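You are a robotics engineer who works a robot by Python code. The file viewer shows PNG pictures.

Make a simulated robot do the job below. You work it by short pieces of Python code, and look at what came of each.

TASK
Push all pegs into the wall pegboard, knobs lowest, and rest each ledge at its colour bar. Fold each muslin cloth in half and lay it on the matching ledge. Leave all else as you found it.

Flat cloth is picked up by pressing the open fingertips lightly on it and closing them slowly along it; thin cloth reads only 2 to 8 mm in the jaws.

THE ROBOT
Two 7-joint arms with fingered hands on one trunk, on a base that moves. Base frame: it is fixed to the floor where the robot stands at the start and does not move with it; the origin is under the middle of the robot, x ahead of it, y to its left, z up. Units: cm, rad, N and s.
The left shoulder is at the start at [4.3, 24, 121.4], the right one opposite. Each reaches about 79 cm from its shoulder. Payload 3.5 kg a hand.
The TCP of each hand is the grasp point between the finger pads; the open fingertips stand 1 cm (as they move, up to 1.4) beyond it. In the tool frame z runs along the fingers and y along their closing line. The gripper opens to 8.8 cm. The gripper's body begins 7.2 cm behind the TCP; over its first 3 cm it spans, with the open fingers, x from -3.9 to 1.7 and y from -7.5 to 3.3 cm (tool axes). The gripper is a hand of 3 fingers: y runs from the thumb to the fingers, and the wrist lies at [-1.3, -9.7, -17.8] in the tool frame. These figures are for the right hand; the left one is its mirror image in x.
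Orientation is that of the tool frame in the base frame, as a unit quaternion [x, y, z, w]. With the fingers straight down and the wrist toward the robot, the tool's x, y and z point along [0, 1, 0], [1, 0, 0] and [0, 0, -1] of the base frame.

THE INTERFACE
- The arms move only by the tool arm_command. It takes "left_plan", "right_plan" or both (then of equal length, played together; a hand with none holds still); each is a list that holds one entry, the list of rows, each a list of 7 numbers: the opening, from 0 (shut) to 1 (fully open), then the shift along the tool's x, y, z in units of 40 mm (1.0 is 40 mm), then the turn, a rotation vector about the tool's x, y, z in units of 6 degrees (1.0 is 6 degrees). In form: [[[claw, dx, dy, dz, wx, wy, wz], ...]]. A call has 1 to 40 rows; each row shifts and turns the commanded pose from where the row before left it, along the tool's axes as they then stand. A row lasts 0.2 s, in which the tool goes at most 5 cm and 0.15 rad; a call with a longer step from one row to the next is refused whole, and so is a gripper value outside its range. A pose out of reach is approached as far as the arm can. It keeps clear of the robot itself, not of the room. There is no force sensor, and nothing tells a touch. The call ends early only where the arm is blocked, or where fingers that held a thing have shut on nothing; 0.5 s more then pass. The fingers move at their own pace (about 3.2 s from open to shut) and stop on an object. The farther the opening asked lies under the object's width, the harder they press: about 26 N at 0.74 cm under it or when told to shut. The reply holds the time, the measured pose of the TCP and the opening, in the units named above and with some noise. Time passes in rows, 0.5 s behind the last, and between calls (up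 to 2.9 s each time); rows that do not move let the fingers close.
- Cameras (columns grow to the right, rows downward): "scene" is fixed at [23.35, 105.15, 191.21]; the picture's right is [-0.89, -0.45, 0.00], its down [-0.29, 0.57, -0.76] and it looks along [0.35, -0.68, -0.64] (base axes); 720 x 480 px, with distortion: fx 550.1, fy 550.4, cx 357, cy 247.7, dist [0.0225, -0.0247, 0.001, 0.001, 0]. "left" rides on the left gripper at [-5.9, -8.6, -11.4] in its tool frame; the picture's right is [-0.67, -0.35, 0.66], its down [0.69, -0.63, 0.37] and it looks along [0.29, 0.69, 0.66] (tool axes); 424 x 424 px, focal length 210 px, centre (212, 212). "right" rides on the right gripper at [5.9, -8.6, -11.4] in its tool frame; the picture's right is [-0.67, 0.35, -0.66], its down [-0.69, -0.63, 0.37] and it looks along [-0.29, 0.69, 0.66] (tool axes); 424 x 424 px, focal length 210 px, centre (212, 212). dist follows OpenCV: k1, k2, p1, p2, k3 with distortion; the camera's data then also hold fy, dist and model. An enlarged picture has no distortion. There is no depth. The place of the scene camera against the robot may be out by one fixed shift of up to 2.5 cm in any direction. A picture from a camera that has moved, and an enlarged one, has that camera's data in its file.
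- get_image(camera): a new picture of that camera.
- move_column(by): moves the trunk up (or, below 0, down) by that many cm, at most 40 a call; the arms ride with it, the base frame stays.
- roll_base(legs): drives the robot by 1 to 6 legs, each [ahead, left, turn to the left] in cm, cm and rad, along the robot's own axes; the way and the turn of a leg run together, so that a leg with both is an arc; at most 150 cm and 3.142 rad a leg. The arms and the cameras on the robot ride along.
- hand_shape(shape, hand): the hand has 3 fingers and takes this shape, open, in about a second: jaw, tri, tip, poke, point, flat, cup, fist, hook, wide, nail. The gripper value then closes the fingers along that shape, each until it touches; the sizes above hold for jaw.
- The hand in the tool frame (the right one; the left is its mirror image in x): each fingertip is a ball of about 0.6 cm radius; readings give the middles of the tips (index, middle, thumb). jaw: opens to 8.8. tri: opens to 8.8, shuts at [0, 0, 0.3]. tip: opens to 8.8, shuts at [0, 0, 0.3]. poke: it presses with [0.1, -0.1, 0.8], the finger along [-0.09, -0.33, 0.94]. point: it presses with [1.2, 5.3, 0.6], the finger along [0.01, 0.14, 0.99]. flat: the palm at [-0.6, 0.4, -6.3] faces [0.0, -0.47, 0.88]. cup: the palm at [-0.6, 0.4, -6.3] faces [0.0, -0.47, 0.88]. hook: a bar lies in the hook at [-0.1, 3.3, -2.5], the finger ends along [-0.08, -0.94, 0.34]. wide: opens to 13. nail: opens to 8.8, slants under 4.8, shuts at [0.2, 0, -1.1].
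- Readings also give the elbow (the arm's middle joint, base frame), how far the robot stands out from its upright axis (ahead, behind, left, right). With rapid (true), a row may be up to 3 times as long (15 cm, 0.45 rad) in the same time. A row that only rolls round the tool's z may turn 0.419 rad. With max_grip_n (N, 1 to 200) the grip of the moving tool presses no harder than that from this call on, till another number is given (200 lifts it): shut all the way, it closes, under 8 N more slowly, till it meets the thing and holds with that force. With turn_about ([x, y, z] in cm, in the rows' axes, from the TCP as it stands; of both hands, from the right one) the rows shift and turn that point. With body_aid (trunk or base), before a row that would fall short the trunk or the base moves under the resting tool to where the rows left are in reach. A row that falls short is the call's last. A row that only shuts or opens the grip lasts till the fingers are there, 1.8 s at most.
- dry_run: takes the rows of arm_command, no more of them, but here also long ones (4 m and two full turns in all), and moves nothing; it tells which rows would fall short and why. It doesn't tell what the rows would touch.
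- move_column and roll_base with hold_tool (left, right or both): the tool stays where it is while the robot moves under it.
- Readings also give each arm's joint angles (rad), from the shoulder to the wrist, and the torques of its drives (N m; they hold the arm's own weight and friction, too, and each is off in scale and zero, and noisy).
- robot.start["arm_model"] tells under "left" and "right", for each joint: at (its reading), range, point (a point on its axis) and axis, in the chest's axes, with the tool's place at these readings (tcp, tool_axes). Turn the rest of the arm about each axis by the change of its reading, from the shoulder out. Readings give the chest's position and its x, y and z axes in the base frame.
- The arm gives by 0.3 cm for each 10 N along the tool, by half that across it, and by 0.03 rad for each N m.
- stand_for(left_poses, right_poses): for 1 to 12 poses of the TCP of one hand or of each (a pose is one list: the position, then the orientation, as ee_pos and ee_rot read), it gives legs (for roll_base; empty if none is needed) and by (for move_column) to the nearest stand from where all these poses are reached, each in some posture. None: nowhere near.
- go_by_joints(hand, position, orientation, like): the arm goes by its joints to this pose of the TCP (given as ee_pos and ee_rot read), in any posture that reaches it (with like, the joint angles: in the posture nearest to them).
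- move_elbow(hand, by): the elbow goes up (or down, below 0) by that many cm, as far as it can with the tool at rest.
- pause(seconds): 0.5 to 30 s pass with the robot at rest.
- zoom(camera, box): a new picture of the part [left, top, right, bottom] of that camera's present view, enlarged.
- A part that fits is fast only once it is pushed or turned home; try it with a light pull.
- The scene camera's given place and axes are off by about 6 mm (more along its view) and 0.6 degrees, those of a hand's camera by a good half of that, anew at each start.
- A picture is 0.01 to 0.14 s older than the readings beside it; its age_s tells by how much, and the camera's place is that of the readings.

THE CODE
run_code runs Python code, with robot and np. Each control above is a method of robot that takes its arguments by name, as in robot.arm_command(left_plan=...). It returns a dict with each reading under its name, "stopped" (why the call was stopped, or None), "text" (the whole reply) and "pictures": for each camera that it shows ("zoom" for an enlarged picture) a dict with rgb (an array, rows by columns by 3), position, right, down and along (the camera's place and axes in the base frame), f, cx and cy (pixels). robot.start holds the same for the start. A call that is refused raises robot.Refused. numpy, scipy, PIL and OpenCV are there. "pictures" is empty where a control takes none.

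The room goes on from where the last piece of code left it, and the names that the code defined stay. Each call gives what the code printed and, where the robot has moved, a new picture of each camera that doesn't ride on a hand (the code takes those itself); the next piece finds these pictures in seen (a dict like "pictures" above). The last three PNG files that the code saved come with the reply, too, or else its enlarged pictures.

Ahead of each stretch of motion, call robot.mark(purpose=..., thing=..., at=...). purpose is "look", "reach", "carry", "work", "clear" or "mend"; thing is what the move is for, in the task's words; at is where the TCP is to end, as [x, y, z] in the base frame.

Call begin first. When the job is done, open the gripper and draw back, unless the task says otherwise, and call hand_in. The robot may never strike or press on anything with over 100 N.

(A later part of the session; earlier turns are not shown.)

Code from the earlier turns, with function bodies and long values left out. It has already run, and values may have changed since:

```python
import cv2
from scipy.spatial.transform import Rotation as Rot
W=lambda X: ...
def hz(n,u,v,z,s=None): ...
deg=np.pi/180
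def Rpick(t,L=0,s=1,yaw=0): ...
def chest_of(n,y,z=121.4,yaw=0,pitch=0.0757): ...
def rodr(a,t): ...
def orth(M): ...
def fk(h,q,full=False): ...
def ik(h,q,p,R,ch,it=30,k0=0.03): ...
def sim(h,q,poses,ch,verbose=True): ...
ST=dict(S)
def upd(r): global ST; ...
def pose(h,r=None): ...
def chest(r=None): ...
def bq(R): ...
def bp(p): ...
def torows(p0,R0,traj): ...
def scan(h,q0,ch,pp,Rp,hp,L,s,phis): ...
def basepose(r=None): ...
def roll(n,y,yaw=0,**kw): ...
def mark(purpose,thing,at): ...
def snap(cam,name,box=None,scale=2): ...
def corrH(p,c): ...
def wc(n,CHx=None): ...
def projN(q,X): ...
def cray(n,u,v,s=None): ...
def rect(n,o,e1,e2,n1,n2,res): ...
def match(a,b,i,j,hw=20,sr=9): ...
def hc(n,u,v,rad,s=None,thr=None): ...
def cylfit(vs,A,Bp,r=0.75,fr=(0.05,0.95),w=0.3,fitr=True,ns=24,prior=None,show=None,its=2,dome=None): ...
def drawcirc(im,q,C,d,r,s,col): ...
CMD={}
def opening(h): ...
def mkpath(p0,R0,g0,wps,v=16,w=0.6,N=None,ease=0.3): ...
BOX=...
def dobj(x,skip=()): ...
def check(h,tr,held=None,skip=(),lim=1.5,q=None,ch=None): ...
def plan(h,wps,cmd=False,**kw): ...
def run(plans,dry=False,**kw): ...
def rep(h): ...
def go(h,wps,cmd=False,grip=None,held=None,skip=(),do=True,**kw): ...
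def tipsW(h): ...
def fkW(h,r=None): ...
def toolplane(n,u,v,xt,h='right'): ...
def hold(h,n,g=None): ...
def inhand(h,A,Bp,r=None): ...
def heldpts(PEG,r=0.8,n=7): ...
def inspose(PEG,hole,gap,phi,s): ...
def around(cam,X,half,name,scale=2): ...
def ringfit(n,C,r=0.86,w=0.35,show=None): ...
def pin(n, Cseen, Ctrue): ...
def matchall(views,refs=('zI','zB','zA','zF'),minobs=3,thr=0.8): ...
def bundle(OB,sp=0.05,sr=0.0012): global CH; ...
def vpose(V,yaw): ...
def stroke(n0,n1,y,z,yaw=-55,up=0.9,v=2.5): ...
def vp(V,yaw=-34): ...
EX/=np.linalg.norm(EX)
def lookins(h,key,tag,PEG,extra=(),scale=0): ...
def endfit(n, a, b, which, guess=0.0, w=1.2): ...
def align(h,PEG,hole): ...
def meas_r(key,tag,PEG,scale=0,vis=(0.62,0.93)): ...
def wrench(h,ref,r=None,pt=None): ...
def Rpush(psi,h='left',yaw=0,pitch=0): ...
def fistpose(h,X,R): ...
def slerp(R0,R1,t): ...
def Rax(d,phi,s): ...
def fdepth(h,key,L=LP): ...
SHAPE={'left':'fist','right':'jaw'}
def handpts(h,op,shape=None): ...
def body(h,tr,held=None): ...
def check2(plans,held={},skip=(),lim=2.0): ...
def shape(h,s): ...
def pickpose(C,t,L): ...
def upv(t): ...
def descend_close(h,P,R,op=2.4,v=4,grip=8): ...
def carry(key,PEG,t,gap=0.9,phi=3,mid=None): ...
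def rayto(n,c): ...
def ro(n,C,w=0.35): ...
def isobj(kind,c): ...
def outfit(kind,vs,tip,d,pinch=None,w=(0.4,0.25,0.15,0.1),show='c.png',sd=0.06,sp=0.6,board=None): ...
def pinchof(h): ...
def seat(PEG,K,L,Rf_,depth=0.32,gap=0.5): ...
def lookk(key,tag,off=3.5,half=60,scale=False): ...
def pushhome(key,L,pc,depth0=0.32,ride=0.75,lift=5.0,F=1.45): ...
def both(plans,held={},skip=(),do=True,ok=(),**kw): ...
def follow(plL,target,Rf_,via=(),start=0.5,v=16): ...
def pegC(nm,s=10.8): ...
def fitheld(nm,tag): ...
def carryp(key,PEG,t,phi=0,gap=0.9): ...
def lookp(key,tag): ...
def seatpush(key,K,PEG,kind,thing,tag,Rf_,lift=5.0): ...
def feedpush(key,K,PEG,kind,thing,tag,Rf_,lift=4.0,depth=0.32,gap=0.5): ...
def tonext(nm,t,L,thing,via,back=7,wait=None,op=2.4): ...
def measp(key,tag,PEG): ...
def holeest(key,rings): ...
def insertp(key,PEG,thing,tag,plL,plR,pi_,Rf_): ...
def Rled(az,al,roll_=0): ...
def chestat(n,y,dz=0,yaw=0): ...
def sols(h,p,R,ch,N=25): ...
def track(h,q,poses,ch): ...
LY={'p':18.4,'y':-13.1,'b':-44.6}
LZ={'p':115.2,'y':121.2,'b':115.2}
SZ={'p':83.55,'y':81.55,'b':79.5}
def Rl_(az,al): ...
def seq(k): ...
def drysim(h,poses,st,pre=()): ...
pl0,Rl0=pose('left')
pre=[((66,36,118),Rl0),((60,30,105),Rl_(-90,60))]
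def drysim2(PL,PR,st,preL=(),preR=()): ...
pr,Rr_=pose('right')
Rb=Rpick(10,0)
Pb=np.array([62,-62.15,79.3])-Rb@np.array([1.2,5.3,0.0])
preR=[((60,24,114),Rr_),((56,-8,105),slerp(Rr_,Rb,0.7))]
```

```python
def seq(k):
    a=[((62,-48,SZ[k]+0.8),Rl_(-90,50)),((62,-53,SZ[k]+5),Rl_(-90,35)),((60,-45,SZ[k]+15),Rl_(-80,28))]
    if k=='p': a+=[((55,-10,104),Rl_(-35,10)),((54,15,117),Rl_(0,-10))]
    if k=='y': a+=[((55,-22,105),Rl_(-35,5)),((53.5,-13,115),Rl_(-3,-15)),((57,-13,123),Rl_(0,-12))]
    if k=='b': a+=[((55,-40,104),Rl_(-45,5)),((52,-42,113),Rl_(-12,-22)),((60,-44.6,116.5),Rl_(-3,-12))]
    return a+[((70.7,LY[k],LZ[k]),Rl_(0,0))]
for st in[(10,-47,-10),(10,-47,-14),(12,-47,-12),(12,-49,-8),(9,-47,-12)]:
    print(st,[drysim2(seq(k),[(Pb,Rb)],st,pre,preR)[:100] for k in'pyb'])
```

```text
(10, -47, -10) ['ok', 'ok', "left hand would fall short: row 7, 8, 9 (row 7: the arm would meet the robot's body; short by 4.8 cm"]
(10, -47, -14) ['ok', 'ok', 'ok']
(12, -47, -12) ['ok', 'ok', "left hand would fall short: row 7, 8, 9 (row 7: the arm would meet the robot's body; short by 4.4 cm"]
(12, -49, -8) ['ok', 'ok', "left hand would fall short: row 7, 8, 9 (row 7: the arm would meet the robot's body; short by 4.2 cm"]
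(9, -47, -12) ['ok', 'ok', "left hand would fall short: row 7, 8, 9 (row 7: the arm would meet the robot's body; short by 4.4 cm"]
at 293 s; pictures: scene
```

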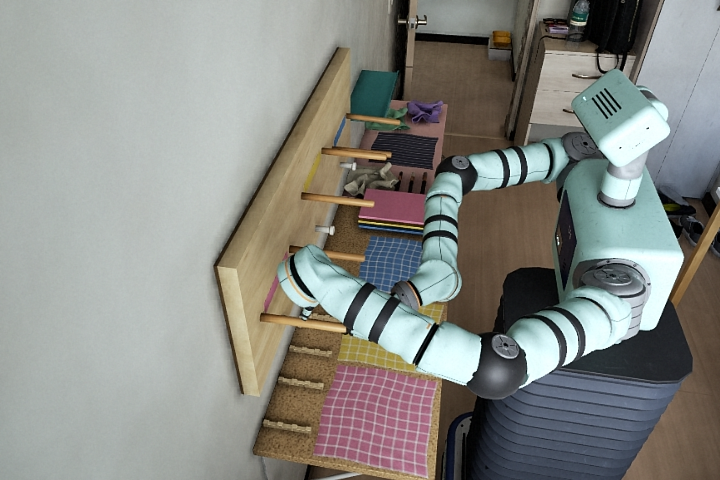

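```python
pl0,Rl0=pose('left'); pr,Rr_=CMD['right']; RLa=Rl_(-90,55)
plL=plan('left',[((71,31,120.5),Rl0,3.2,5),((62,31,119),slerp(Rl0,RLa,0.3),3.2,10),((56.5,22,112),slerp(Rl0,RLa,0.75),3.2,12),((56,13,106),RLa,3.2,10)])
plR=plan('right',[(pr-4.5*EX,Rr_,8.8,9),((60,14,112),slerp(Rr_,Rb,0.15),8.8,22),((59,-2,107),slerp(Rr_,Rb,0.55),8.8,22),((60.5,-17,103),Rb,8.8,22)],cmd=True,w=0.7)
mark('clear','peg',(56,13,106))
r=both({'left':plL,'right':plR},do=False)
```

```text
left rows 21 ikerr 1.34 step 0.14 q [ 0.5   0.91 -0.27  1.93  2.45 -1.35 -0.58] elb [ 34.  45. 106.] near: {}
right rows 24 ikerr 0.00 step 0.20 q [ 0.5   0.31 -0.26  2.34  1.03 -2.44  1.44] elb [ 36. -32.  96.] near: {('thumb', 'pL'): (0.86, 1), ('ipip', 'pL'): (-0.56, 0), ('mpip', 'pL'): (-0.87, 0), ('dip', 'pL'): (0.89, 0)}
arms: {}
dry: ok
at 293 s; pictures: scene
```

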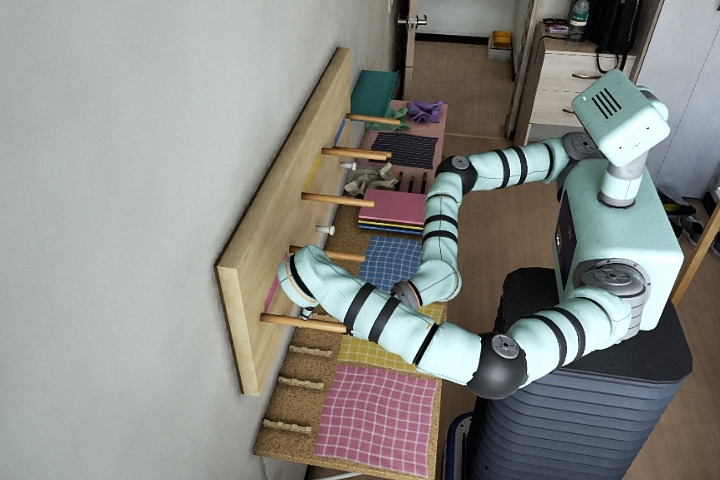

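```python
r=both({'left':plL,'right':plR})
if r and not r['stopped']:
    mark('reach','pink ledge',(49,-34,92))
    roll(10.2,-45.5)
    shape('right','point')
    upd(robot.move_column(by=-14)); print(chest(),pose('left')[0],pose('right')[0],ST['left_joint angles'],ST['right_joint angles'])
    snap('left','Ls0'); snap('right','Rs0')
```

```text
left rows 21 ikerr 1.34 step 0.14 q [ 0.5   0.91 -0.27  1.93  2.45 -1.35 -0.58] elb [ 34.  45. 106.] near: {}
right rows 24 ikerr 0.00 step 0.20 q [ 0.5   0.31 -0.26  2.34  1.03 -2.44  1.44] elb [ 36. -32.  96.] near: {('thumb', 'pL'): (0.86, 1), ('ipip', 'pL'): (-0.56, 0), ('mpip', 'pL'): (-0.87, 0), ('dip', 'pL'): (0.89, 0)}
arms: {}
dry: ok
left t 299.5 p [ 55.95  13.07 105.95] err [-0.05  0.07 -0.05] [ 0.2  0.3 -0.1] open 3.03 q [ 0.53  1.04 -0.36  1.97  2.52 -1.22 -0.68] tq [7.86, 6.96, 5.68, 1.9, 0.33, 0.36, -0.02] tips [[-0.39, 2.16, 0.34], [0.9, 2.2, 0.43], [0.1, -2.27, 0.34]]
right t 299.5 p [ 60.55 -17.02 102.95] err [ 0.05 -0.02 -0.05] [ 0.1 -0.2  0.1] open 0.0 q [ 0.49  0.25 -0.23  2.37  1.02 -2.49  1.42] tq [8.63, 1.69, 1.36, 2.5, -0.18, 0.1, 0.06] tips [[0.48, -0.43, -4.87], [-0.78, -0.65, -4.87], [1.55, 1.47, -1.59]]
roll None [ 10.277 -47.187   0.005] t 302.8
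right point 0.0 [[1.18, 5.37, 0.07], [-0.8, -0.72, -4.3], [1.62, 2.8, -2.15]]
(array([ 14.85 , -46.898, 106.7  ]), array([[ 0.97 , -0.004,  0.245],
       [ 0.004,  1.   ,  0.002],
       [-0.245, -0.001,  0.97 ]])) [ 49.155 -32.893  91.99 ] [ 54.342 -62.93   86.97 ] [0.489, 1.079, -0.136, 2.183, 2.463, -1.21, -0.553] [0.52, -0.169, -0.068, 2.52, 0.757, -2.601, 1.025]
at 310 s; pictures: scene, Ls0.png, Rs0.png
```

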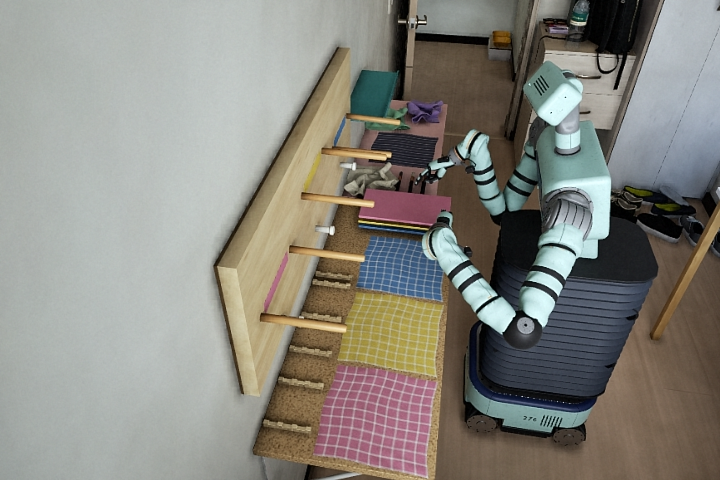

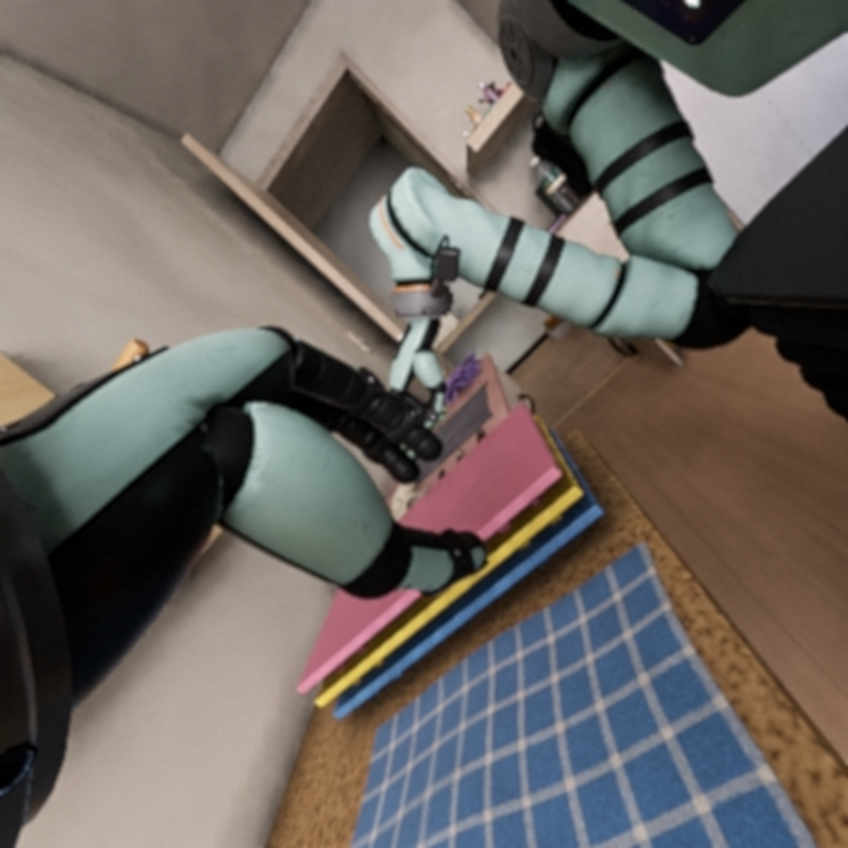

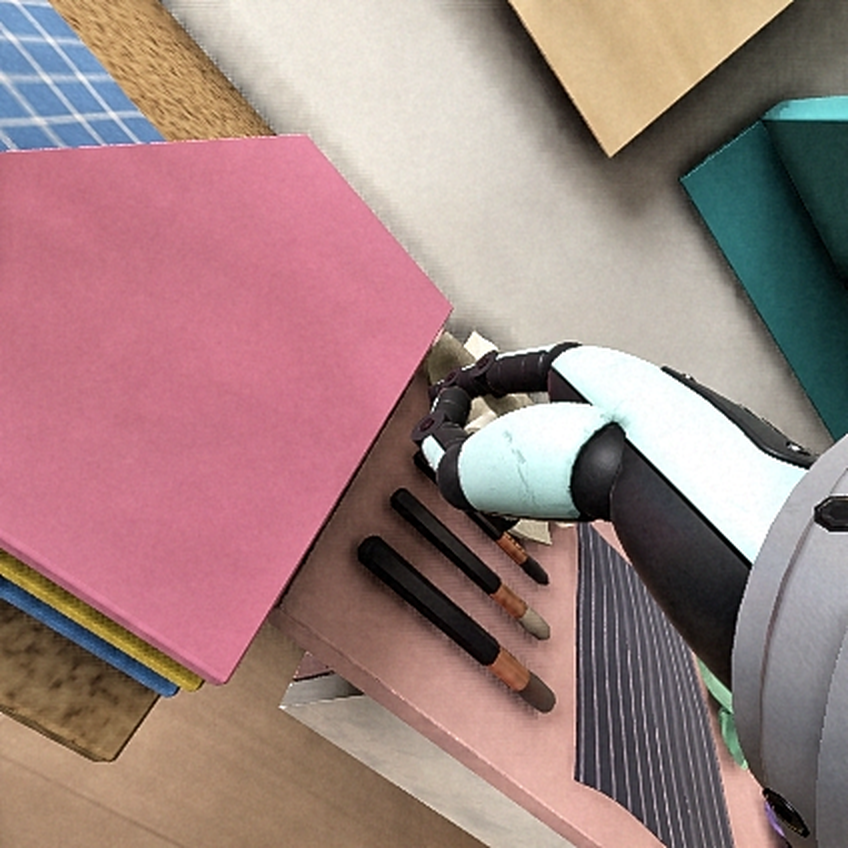

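```python
around('left',(56,-46,82),70,'Ls1',2); around('right',(47.5,-57,82),70,'Rs1',2)
def drysim3(PL,PR,dn=0,dy=0):
    off=-np.array([dn,dy,0]); rows={}
    T={'left':[(np.array(p,float)+off,R,0.3) for p,R in PL],'right':[(np.array(p,float)+off,R,1.) for p,R in PR]}; n=max(map(len,T.values()))
    for h in T: rows[h+'_plan']=[torows(*pose(h),T[h]+[T[h][-1]]*(n-len(T[h])))]
    r=robot.dry_run(**rows)
    return 'ok' if 'every row' in r['text'] else ' | '.join(l[:120] for l in r['text'].split('\n') if 'short' in l)
for dn,dy in[(0,0),(-4,0),(-7,0)]:
    print(dn,dy,[drysim3(seq(k),[(Pb,Rb)],dn,dy) for k in'pyb'])
print(ST['stands out'],ST['trunk travel left (down, up)'] if 'trunk travel left (down, up)' in ST else [k for k in ST])
```

```text
0 0 ['ok', 'ok', 'ok']
-4 0 ['ok', 'ok', 'ok']
-7 0 ['ok', 'ok', 'ok']
[50.0, 25.0, 57.0, 31.0] [-15.0, 30.5]
at 310 s; pictures: scene, Ls1.png, Rs1.png
```

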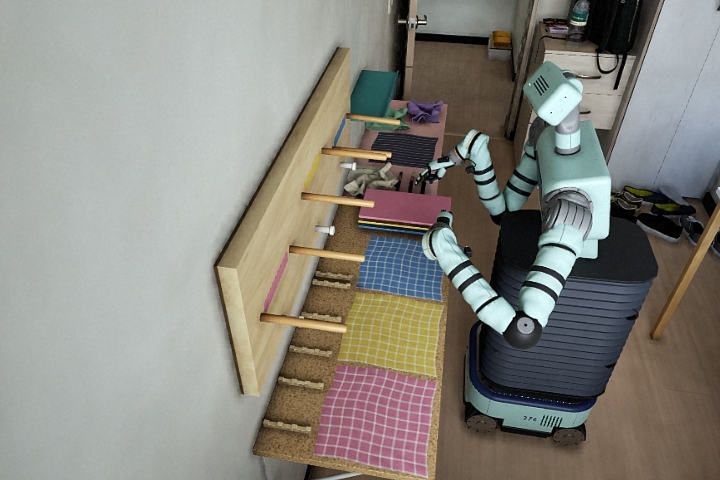

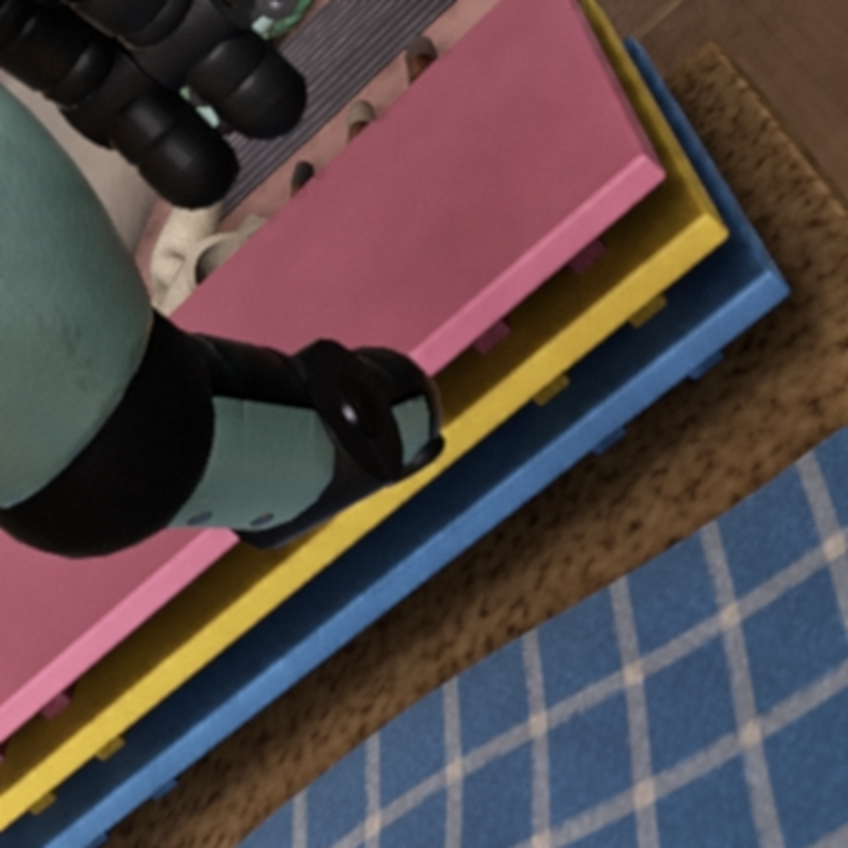

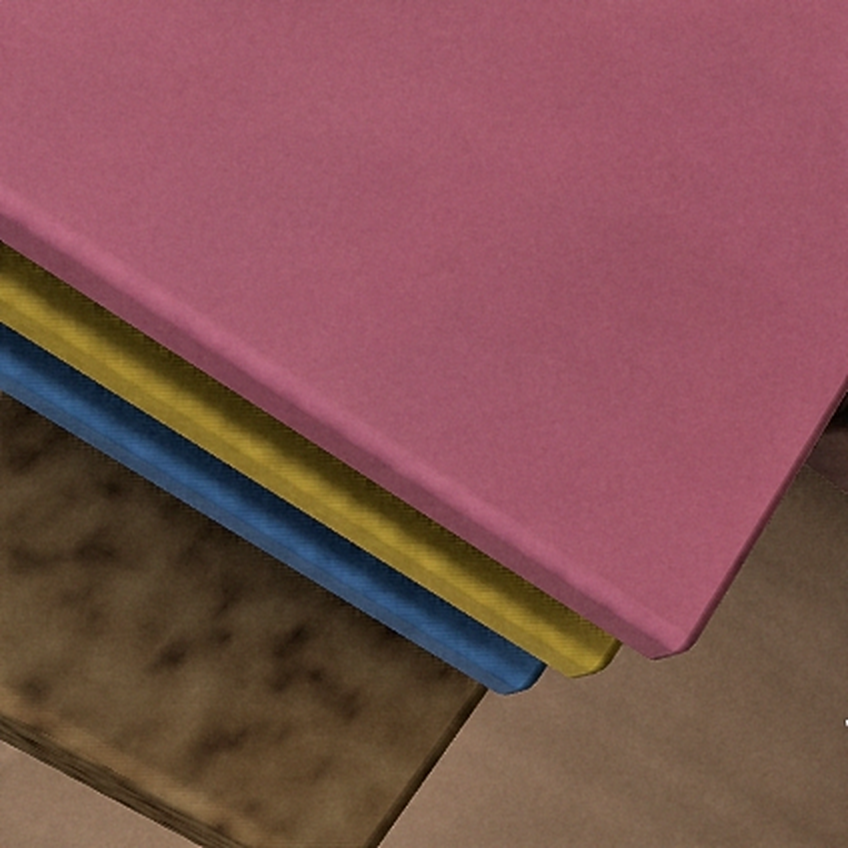

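```python
for nm,uv,z in[('rib1a',(606,257),81.9),('rib1b',(583,274),81.9),('rib2a',(511,335),81.9),('rib2b',(485,353),81.9),('rib3a',(72,705),81.9),('rib3b',(52,720),81.9),
    ('y1a',(666,307),79.85),('y1b',(637,328),79.85),('y2a',(569,386),79.85),('y2b',(541,405),79.85),('y3a',(124,748),79.85),('y3b',(104,762),79.85),('y4a',(55,803),79.85),('y4b',(38,816),79.85),
    ('b1a',(724,362),77.9),('b1b',(697,380),77.9),('b2a',(627,438),77.9),('b2b',(600,456),77.9),
    ('pinkNLtop',(644,152),83.9),('pinkNLbot',(666,178),83.2),('yelNLbot',(728,235),81.2),('blNLbot',(790,290),79.15),('tablecorner',(712,42),78)]:
    print(nm,hz('Ls1',*uv,z))
for nm,uv,z in[('pinkFL',(305,135),83.9),('pinkFR',(452,309),83.9),('pinkNR',(228,675),83.9),('brush1',(362,545),78.8),('brush2',(396,494),78.8),('brush3',(418,455),78.8),('dressercorner',(281,607),78.5),('dresseredge',(425,362),78.5),('tablecorner',(106,760),78),('cloth',(430,365),79.5)]:
    print(nm,hz('Rs0',*uv,z))
snap('scene','zst',[350,180,458,252],1.5)
```

```text
rib1a [ 50.206 -46.904  81.9  ]
rib1b [ 50.91  -46.991  81.9  ]
rib2a [ 53.248 -46.974  81.9  ]
rib2b [ 54.099 -47.123  81.9  ]
rib3a [ 70.085 -46.936  81.9  ]
rib3b [ 71.009 -47.017  81.9  ]
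y1a [ 50.164 -47.063  79.85 ]
y1b [ 51.051 -47.148  79.85 ]
y2a [ 53.274 -47.05   79.85 ]
y2b [ 54.182 -47.18   79.85 ]
y3a [ 70.236 -46.995  79.85 ]
y3b [ 71.151 -47.084  79.85 ]
y4a [ 73.367 -47.032  79.85 ]
y4b [ 74.173 -47.064  79.85 ]
b1a [ 50.16  -46.877  77.9  ]
b1b [ 50.965 -46.973  77.9  ]
b2a [ 53.227 -46.869  77.9  ]
b2b [ 54.089 -46.968  77.9  ]
pinkNLtop [ 47.581 -45.57   83.9  ]
pinkNLbot [ 47.64  -45.394  83.2  ]
yelNLbot [ 47.641 -45.474  81.2  ]
blNLbot [ 47.617 -45.606  79.15 ]
tablecorner [ 45.768 -60.923  78.   ]
pinkFL [ 76.424 -45.52   83.9  ]
pinkFR [ 76.136 -61.396  83.9  ]
pinkNR [ 47.731 -61.228  83.9  ]
brush1 [ 57.393 -65.585  78.8  ]
brush2 [ 61.963 -66.202  78.8  ]
brush3 [ 66.279 -66.527  78.8  ]
dressercorner [ 52.376 -63.439  78.5  ]
dresseredge [ 76.626 -63.564  78.5  ]
tablecorner [ 45.761 -61.144  78.   ]
cloth [ 75.161 -63.738  79.5  ]
at 310 s; pictures: zst.png
```

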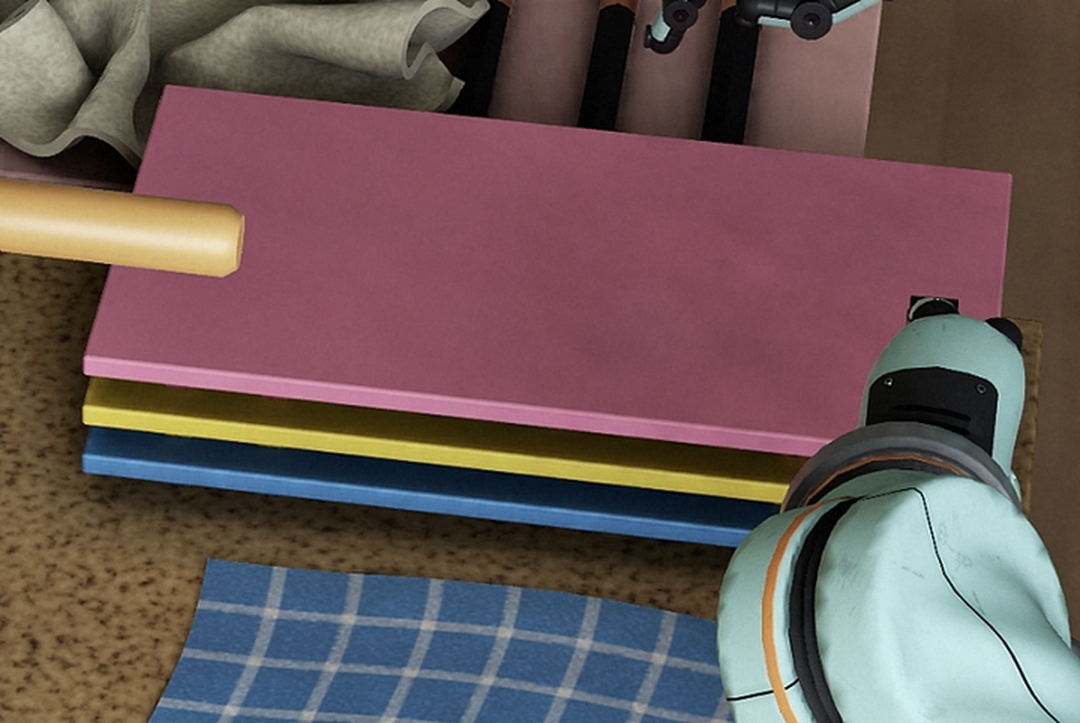

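```python
_hp2=handpts
def handpts(h,op,shape=None):
    if (shape or SHAPE[h])!='point': return _hp2(h,op,shape)
    m=1 if h=='right' else -1
    L=[('wrist',(-1.3,-9.7,-17.8),6),('flange',(-1.3,-5.0,-12.2),4.0),('palm',(-0.6,-1,-8.5),2.0),('mcp',(0.8,2.6,-7),0.9),('mcp',(-1.4,2.8,-6.5),0.85),('cam',(6.1,-9.4,-12.5),2.3),
       ('thb',(1.5,-2.6,-6),1.6),('th2',(1.6,-1.5,-3.8),1.0),('thumb',(1.62,2.8,-2.15),0.55),('ipip',(1.0,4.6,-3.3),0.75),('idx',(1.18,5.37,0.07),0.55),('mpip',(-1.1,2.07,-2.65),0.65)]
    return [(n,np.array([m*c[0],c[1],c[2]]),r) for n,c,r in L]
BOX['dresser']=([52.3,-130,0],[86,-63.5,78.6]); BOX['brush']=([56,-90,78],[68,-65.3,79.8]); BOX['grey']=([67.5,-80,78],[86,-63.2,83]); BOX['table']=([45.8,-61.15,74],[86,35,78.0])
ZL={'p':81.9,'y':79.87,'b':77.9}; NC=62.15
Rb=Rpick(0,0,1,30)
def stopP(k,dz=0,dy=0): return np.array([61.7,-62.05+dy,ZL[k]+0.65+dz])-Rb@np.array([1.18,5.37,0.07])
THB=np.array([0.05,-2.25,0.33])
def scoop(k,th,d,al):
    s=14.3-d; t=th*deg; yP=-61.45+1.5*np.cos(t)+2.0*np.sin(t)+(0.15 if th==0 else 0)
    X=np.array([NC,yP+s*np.cos(t)-0.68*np.sin(t),ZL[k]+s*np.sin(t)+0.68*np.cos(t)]); R=Rl_(-90,al); return X-R@THB,R
P1,R1=scoop('p',0,-2.0,40)
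plL=plan('left',[(P1+[-4,5,4],slerp(pose('left')[1],R1,0.7),3.2),(P1+[0,1.2,0.3],R1,3.2,10),(P1,R1,3.2,4)])
plR=plan('right',[(stopP('p',3.5,-0.5),Rb,8.8,8),(stopP('p'),Rb,8.8,4)])
mark('reach','pink ledge',P1)
r=both({'left':plL,'right':plR})
print(tipsW('left'),tipsW('right'))
around('left',(62,-45.5,82.5),70,'Ls2',2); around('right',(61.7,-61.5,83),60,'Rs2',2)
```

```text
left rows 11 ikerr 0.00 step 0.10 q [ 0.77  0.47 -0.32  1.5   2.36 -1.32 -0.89] elb [ 38. -13.  84.] near: {}
right rows 12 ikerr 1.76 step 0.39 q [ 0.55  0.32  0.04  2.24  1.42 -2.33  0.81] elb [ 32. -79.  79.] near: {('idx', 'stack'): (-0.0, 11)}
arms: {}
dry: ok
left t 314.4 p [ 62.12 -44.76  84.41] err [ 0.02 -0.06 -0.11] [0.1 0.  0. ] open 3.03 q [ 0.78  0.52 -0.38  1.52  2.39 -1.26 -0.92] tq [10.91, 3.39, 3.82, 4.03, 0.5, 0.23, 0.0] tips [[-0.39, 2.16, 0.34], [0.9, 2.2, 0.43], [0.1, -2.27, 0.34]]
right t 314.4 p [ 57.62 -65.85  82.54] err [-0.02 -0.1  -0.08] [-0.2  0.5 -0.3] open 0.0 q [ 0.55  0.38  0.01  2.25  1.44 -2.31  0.85] tq [8.35, 3.94, 1.17, 3.14, 0.05, 0.15, 0.13] tips [[1.17, 5.32, -0.03], [-0.78, -0.61, -4.97], [1.49, 2.6, -2.31]]
[[ 61.73  -46.411  85.842]
 [ 63.02  -46.505  85.814]
 [ 62.217 -43.555  82.455]] [[ 61.662 -62.2    82.523]
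 [ 57.519 -66.815  87.515]
 [ 59.16  -63.262  84.828]]
at 314 s; pictures: scene, Ls2.png, Rs2.png
```

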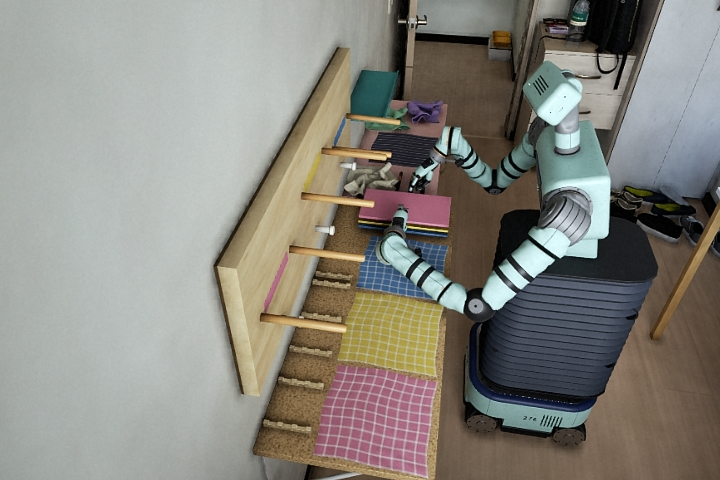

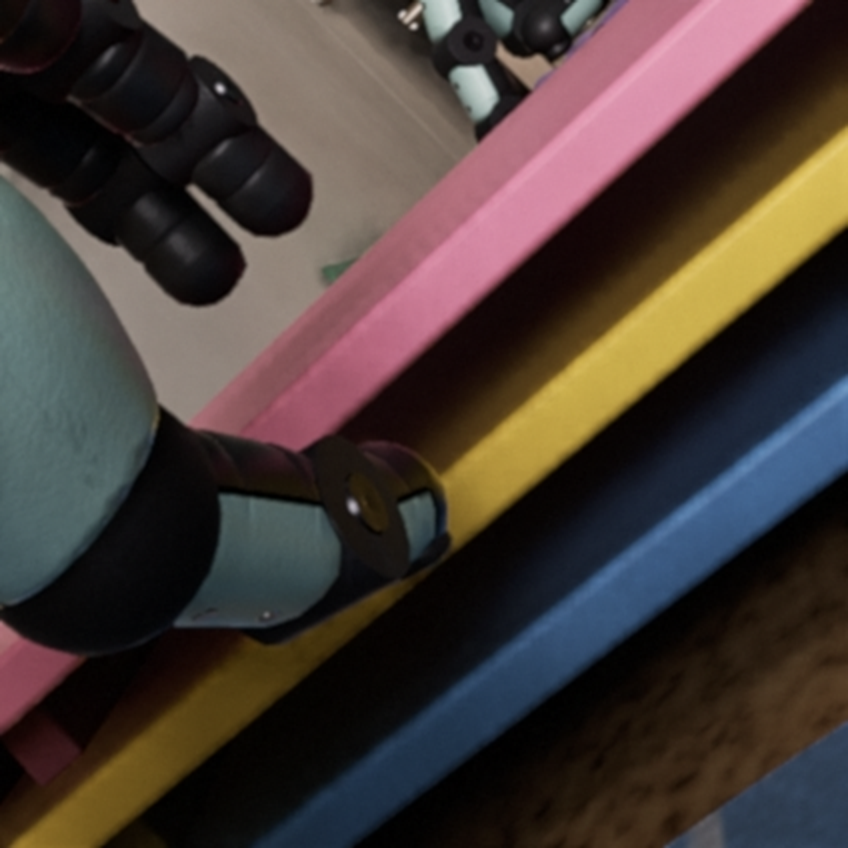

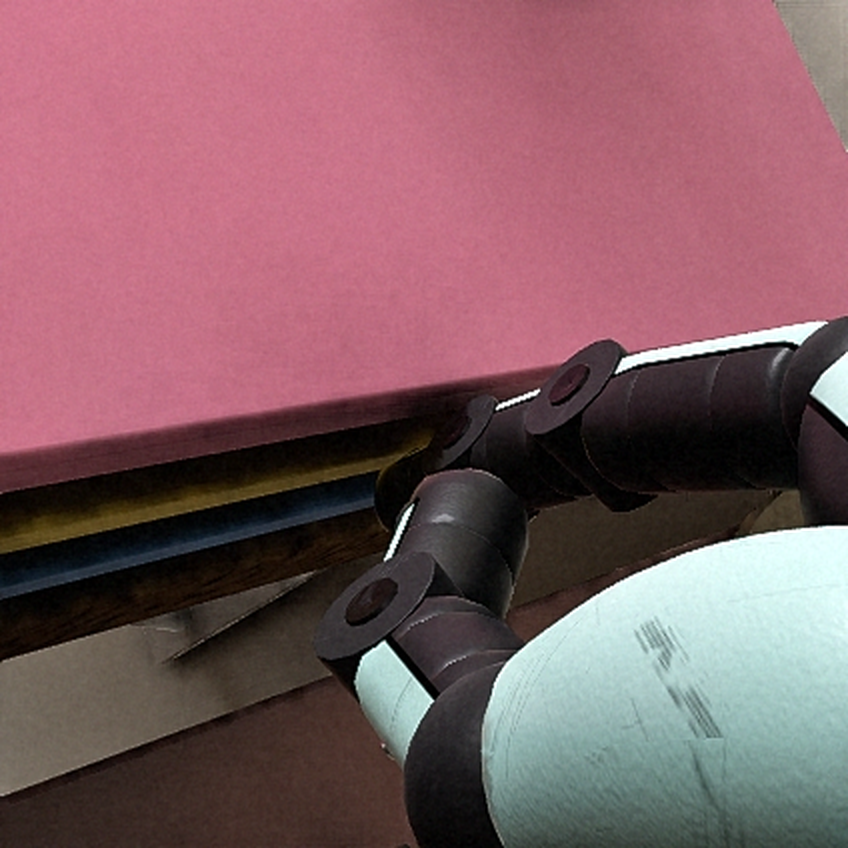

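```python
def hy(n,u,v,y):
    o,d=cray(n,u,v); return o+d*(y-o[1])/d[1]
for uv in[(600,130),(600,190),(600,352),(600,415)]: print(hy('Ls2',*uv,-45.5))
print(ST['left_elbow'],W(np.array(ST['left_elbow'])),W(np.array(ST['right_elbow'])))
def scooppath(k,dz=0.08):
    w=[(*scoop(k,0,0.2,40),3.2,4),(*scoop(k,0.5,1.05,40),3.2,3),(*scoop(k,8,1.35,39),3.2,5),(*scoop(k,17,2.0,35),3.2,6),(*scoop(k,23,3.2,31),3.2,5),(*scoop(k,24,4.6,30),3.2,4)]
    return [(p+[0,0,dz],R,o,v) for p,R,o,v in w]
pl=plan('left',scooppath('p'),cmd=True); mark('work','pink ledge',pl[2][-1][0]); ref=dict(ST)
r=both({'left':pl},skip=('stack',))
print(wrench('left',ref),wrench('right',ref))
snap('left','Ls3'); snap('scene','zst',[335,165,470,255],1.5)
```

```text
[ 58.037 -45.5    83.711]
[ 58.51  -45.5    83.222]
[ 59.817 -45.5    81.872]
[ 60.337 -45.5    81.335]
[39.6, -0.6, 84.3] [ 37.704 -12.121  84.3  ] [ 31.78  -80.254  79.8  ]
left rows 13 ikerr 0.00 step 0.04 q [ 0.81  0.3  -0.32  1.48  2.33 -1.21 -0.94] elb [ 39. -18.  83.] near: {}
arms: {}
dry: ok
left t 318.0 p [ 62.1  -51.56  88.59] err [ 0.   -0.04 -0.07] [ 0.1  0.1 -0. ] open 3.11 q [ 0.82  0.34 -0.37  1.5   2.36 -1.16 -0.97] tq [12.07, 1.67, 3.09, 5.12, 0.68, 0.36, 0.04] tips [[-0.39, 2.16, 0.34], [0.9, 2.2, 0.43], [0.0, -2.42, 0.25]]
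(array([-0.3, -4.3,  1.1]), array([ 0.12,  0.05,  0.09,  0.29, -0.04,  0.  ,  0.03])) (array([ 0.3,  0.6, -1.3]), array([-0.45, -0.03,  0.37, -0.06,  0.01,  0.03, -0.02]))
at 318 s; pictures: scene, Ls3.png, zst.png
```

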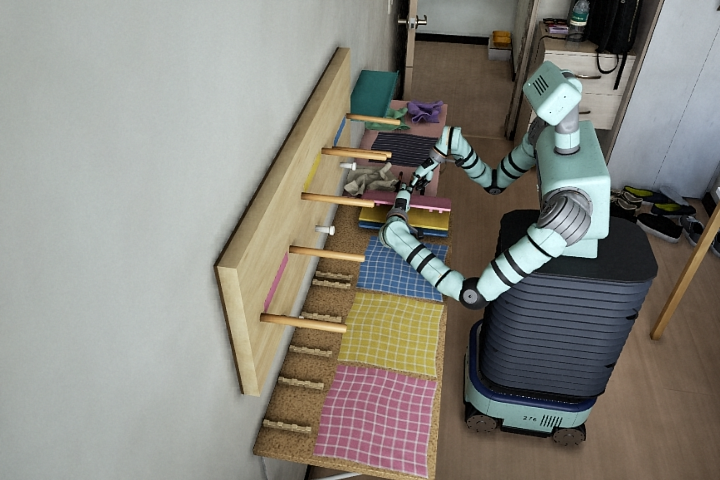

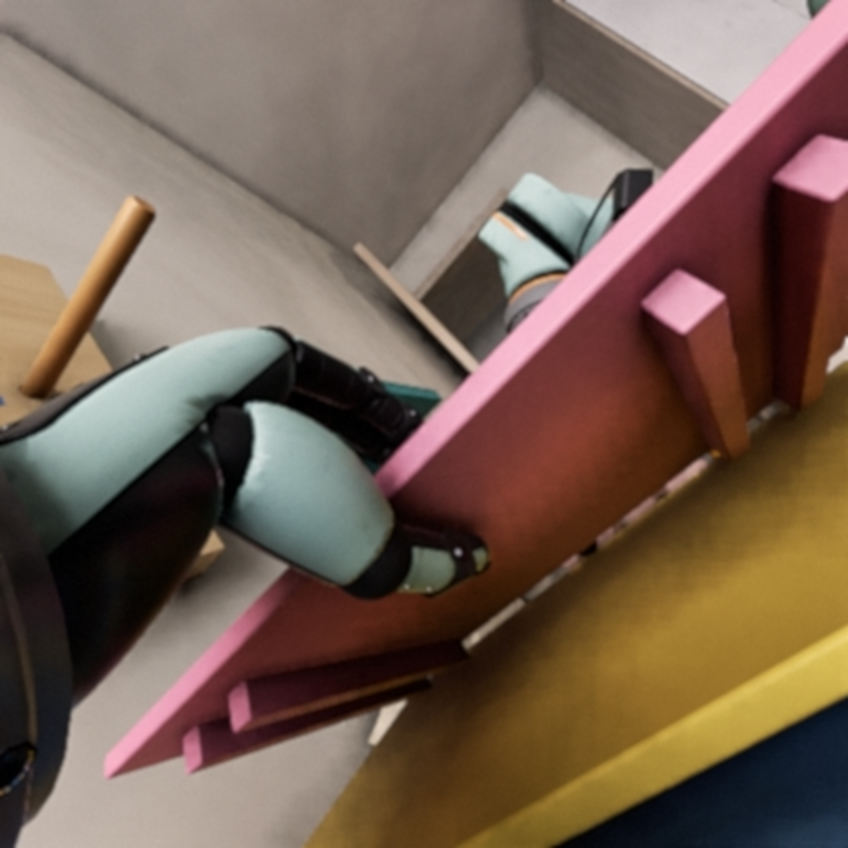

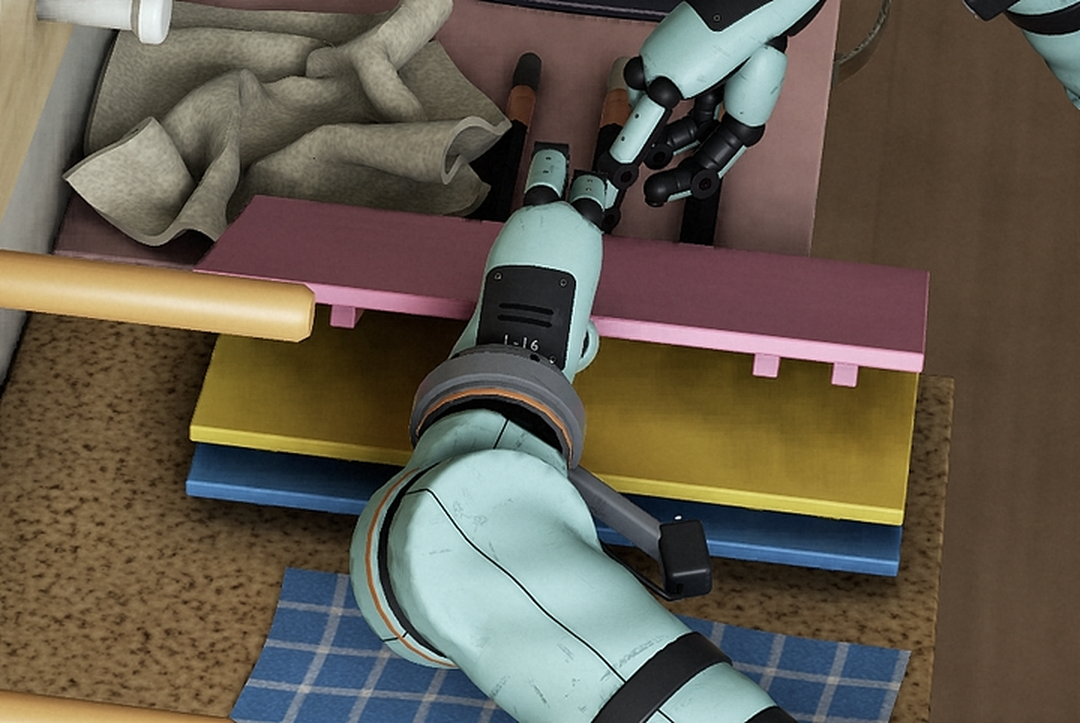

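```python
from scipy.optimize import least_squares
from scipy.ndimage import map_coordinates, gaussian_filter
LB=[((-7.9,-14.5,0),(7.9,14.5,0.7))]+[((-6.4,min(s*a,s*b),-1.3),(6.4,max(s*a,s*b),0)) for s in(1,-1) for a,b in((8.1,8.9),(11.1,11.9))]
def ledgepts(step=0.5):
    P=[];T=[]
    for bi,(lo,hi) in enumerate(LB):
        lo=np.array(lo,float);hi=np.array(hi,float)
        for ax in range(3):
            o=[i for i in range(3) if i!=ax]; L=hi[ax]-lo[ax]; n=max(2,int(L/(step if L>2 else 0.2)))
            for i in(0,1):
                for j in(0,1):
                    for t in(np.arange(n)+0.5)/n:
                        p=lo.copy(); p[ax]+=t*L; p[o[0]]=(lo,hi)[i][o[0]]; p[o[1]]=(lo,hi)[j][o[1]]
                        if bi>0 and p[2]>-0.01: continue
                        P.append(p);T.append(np.eye(3)[ax])
    return np.array(P),np.array(T)
LPts,LTan=ledgepts()
def visible(c):
    d=c-LPts; d/=np.linalg.norm(d,axis=1)[:,None]; d[np.abs(d)<1e-9]=1e-9; ok=np.ones(len(LPts),bool)
    for lo,hi in LB:
        t1=(np.array(lo)+0.01-LPts)/d; t2=(np.array(hi)-0.01-LPts)/d; a=np.minimum(t1,t2).max(1); b=np.maximum(t1,t2).min(1); ok&=~((a<b)&(b>0))
    return ok
HUE={'p':(150,190),'y':(18,34),'b':(95,120)}
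def ledgefit(k,vs,p,R,w=(0.6,0.35,0.2,0.12),show='c.png',sp=0.5,sr=0.08):
    D=[]
    for n in vs:
        q=wc(n); im=gaussian_filter(q['rgb'].astype(float),(0.8,0.8,0)); hsv=cv2.cvtColor(im.astype(np.uint8),cv2.COLOR_RGB2HSV).astype(int); h=hsv[...,0]; lo,hi=HUE[k]
        m=(((h>=lo)&(h<=hi))|((h+180>=lo)&(h+180<=hi)))&(hsv[...,1]>(120 if k=='y' else 60))&(hsv[...,2]>25); D.append((q,np.sqrt(im)*16,m.astype(float)))
    p0,R0_=p.copy(),R.copy(); x=np.zeros(6); f=lambda x:(p0+x[:3],Rot.from_rotvec(x[3:]).as_matrix()@R0_)
    for ww in w:
        p,R=f(x); O=[]
        for q,im,m in D:
            v=visible(R.T@(q['position']-p)); X=p+LPts[v]@R.T; uv=projN(q,X); t=projN(q,X+0.05*LTan[v]@R.T)-uv; t/=np.linalg.norm(t,axis=1)[:,None]+1e-9; nn=np.c_[-t[:,1],t[:,0]]
            sc=q['f']/np.maximum(1,(X-q['position'])@q['along']); Hh,Ww=m.shape; ins=(uv[:,0]>4)&(uv[:,0]<Ww-4)&(uv[:,1]>4)&(uv[:,1]<Hh-4)
            s=np.linspace(-1,1,41)[None]*np.maximum(ww*sc,2.0)[:,None]; S=uv[:,None]+s[...,None]*nn[:,None]
            sm=lambda I,S:map_coordinates(I,[S[...,1]-0.5,S[...,0]-0.5],order=1,mode='nearest')
            g=np.sqrt(sum((sm(im[...,c],S+nn[:,None])-sm(im[...,c],S-nn[:,None]))**2 for c in range(3)))
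            mm=np.maximum(sm(m,S+3*nn[:,None]),sm(m,S-3*nn[:,None])); gs=g*(mm>0.5)*np.exp(-np.linspace(-1,1,41)**2*0.7); j=gs.argmax(1); I=np.arange(len(j))
            ok=ins&(gs[I,j]>7)&(j>0)&(j<40); O.append((q,LPts[v][ok],S[I,j][ok],nn[ok],sc[ok],uv[ins&~ok]))
        def res(x):
            p,R=f(x); return np.concatenate([((projN(q,p+P@R.T)-S)*nn).sum(1)/np.maximum(sc*0.05,0.7) for q,P,S,nn,sc,_ in O]+[x[:3]/sp,x[3:]/sr])
        x=least_squares(res,x,loss='cauchy',x_scale=[1,1,1,.1,.1,.1]).x
    p,R=f(x); rr=res(x)[:-6]; print('ledge',np.round(p,2),'rot',np.round(Rot.from_matrix(R).as_euler('xyz',degrees=True),1),[len(o[1]) for o in O],'inl %.2f'%(np.abs(rr)<1.5).mean())
    if show:
        ims=[]
        for q,P,S,nn,sc,bad in O:
            z=636/q['rgb'].shape[0]; im=cv2.resize(q['rgb'],None,fx=z,fy=z,interpolation=cv2.INTER_CUBIC)
            for u in projN(q,p+P@R.T): cv2.circle(im,tuple(int(a) for a in u*z),1,(0,255,0),-1)
            for u in bad: cv2.circle(im,tuple(int(a) for a in u*z),1,(255,0,0),-1)
            ims.append(im[:636])
        from PIL import Image; Image.fromarray(np.hstack(ims)).save(show)
    return p,R
def toh(p,R,h='left'):
    a,A=pose(h); return A.T@(p-a),A.T@R
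def fromh(G,h='left'):
    a,A=pose(h); return a+A@G[0],A@G[1]
G0=(np.array([0,-0.35,3.6]),np.array([[0,1,0],[0,0,1],[1,0,0.]])); print(np.linalg.det(G0[1]),fromh(G0)[1])
p0,R0_=CMD['left']; run({'left':(p0,R0_,[(p0,R0_,0.)]*2)},max_grip_n=15)
snap('left','Lg',None,0); around('scene',(62,-54,86),65,'zg',0)
G=toh(*ledgefit('p',['zg','Lg'],*fromh(G0),w=(0.9,0.6,0.35,0.2,0.12))); print(G)
```

```text
1.0 [[-0.001  1.     0.001]
 [-0.865 -0.    -0.501]
 [-0.501 -0.001  0.865]]
left t 320.0 p [ 62.11 -51.56  88.59] err [ 0.01 -0.04 -0.07] [ 0.1  0.2 -0.1] open 0.37 q [ 0.82  0.34 -0.37  1.49  2.36 -1.16 -0.97] tq [11.79, 1.36, 3.29, 4.98, 0.58, 0.36, -0.01] tips [[-0.42, -0.02, 0.2], [1.01, 0.06, 0.11], [-0.01, -1.45, 0.24]]
ledge [ 62.06 -54.27  86.07] rot [ -0.1  26.7 -90.6] [286, 415] inl 0.87
(array([-0.045, -0.825,  3.608]), array([[-0.007,  1.   , -0.005],
       [ 0.059,  0.006,  0.998],
       [ 0.998,  0.006, -0.059]]))
at 320 s; pictures: scene, c.png
```

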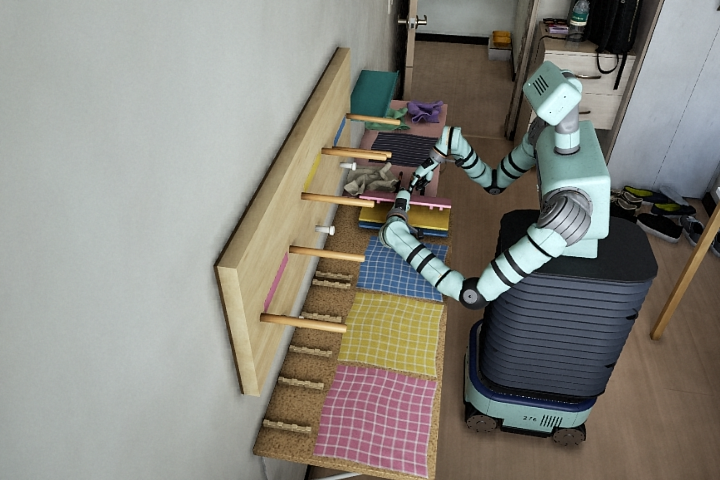

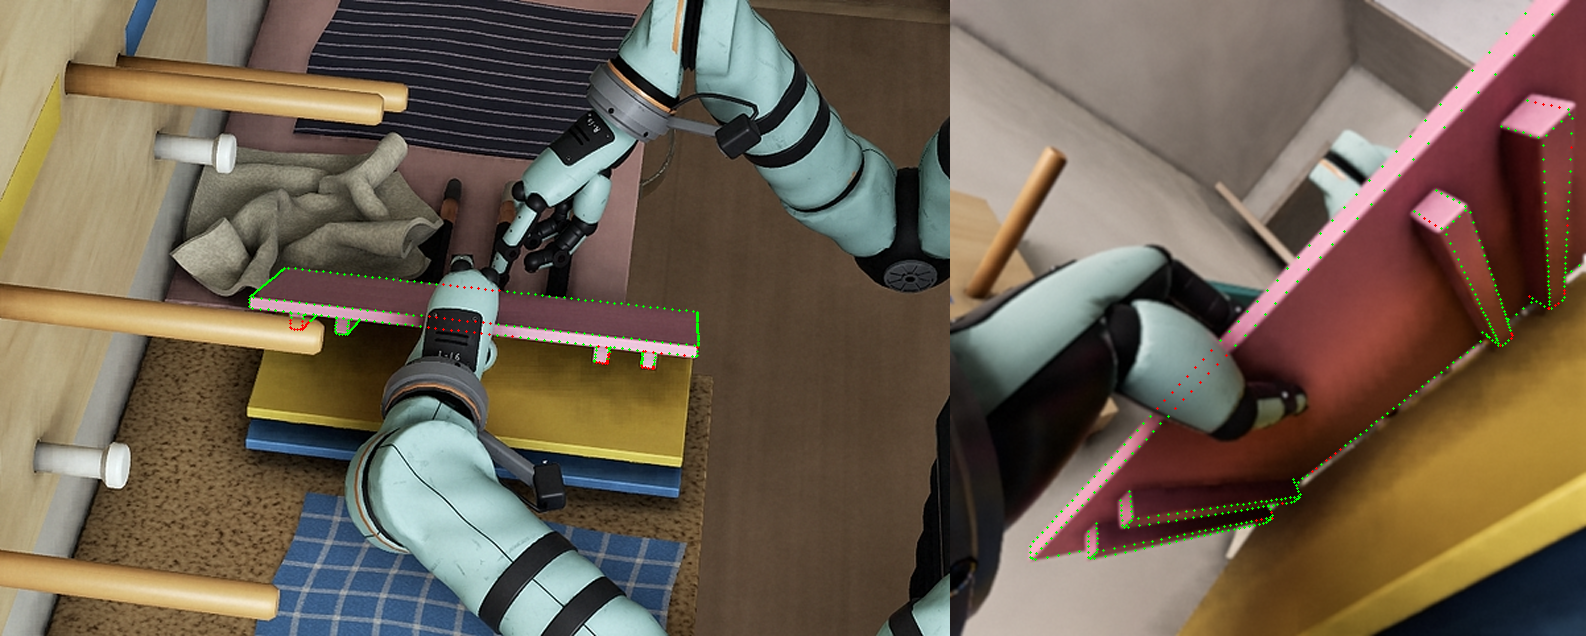

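```python
def ledgeheld(G):
    return [(G[0]+G[1]@np.array([x,y,0.0]),0.7) for x in(-7.2,0,7.2) for y in(-13.8,-7,0,7,13.8)]+[(G[0]+G[1]@np.array([x,y,-0.9]),0.4) for x in(-6,6) for y in(-11.5,-8.5,8.5,11.5)]
p0,R0_=CMD['left']; mark('carry','pink ledge',(70.7,18.4,115.5)); ref=dict(ST)
r=both({'left':plan('left',[(p0+[0,0.8,1.2],R0_,0,4),(p0+[-0.5,3.5,5],Rl_(-90,24),0,8)],cmd=True)},held={'left':ledgeheld(G)},skip=('stack',),ok=[('held','idx'),('held','ipip'),('held','thumb')])
snap('left','Lg',None,0); around('scene',fromh(G)[0],65,'zg',0)
G=toh(*ledgefit('p',['zg','Lg'],*fromh(G),w=(1.2,0.8,0.5,0.3,0.2,0.12),sr=0.2)); print(G,wrench('left',ref))
```

```text
left rows 7 ikerr 0.00 step 0.03 q [ 0.79  0.36 -0.24  1.58  2.44 -1.22 -0.89] elb [ 38. -16.  83.] near: {}
arms: {('held', 'idx'): (0.5, 0), ('held', 'ipip'): (2.0, 2)}
dry: ok
left t 321.9 p [ 61.63 -47.98  93.62] err [ 0.03  0.04 -0.04] [ 0.4 -0.   0. ] open 0.37 q [ 0.79  0.4  -0.28  1.6   2.46 -1.17 -0.91] tq [11.74, 1.86, 3.64, 4.46, 0.86, 0.45, 0.02] tips [[-0.37, 0.04, 0.3], [0.94, 0.21, 0.2], [-0.01, -1.45, 0.24]]
ledge [ 61.62 -50.62  91.25] rot [  1.9  28.8 -90.5] [192, 305] inl 0.73
(array([-0.003, -1.072,  3.38 ]), array([[-0.008,  0.999, -0.038],
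       [-0.077,  0.037,  0.996],
       [ 0.997,  0.011,  0.076]])) (array([-0.3,  2.1,  1. ]), array([-0.16,  0.02, -0.37, -0.68,  0.07,  0.02,  0.  ]))
at 322 s; pictures: scene, c.png
```

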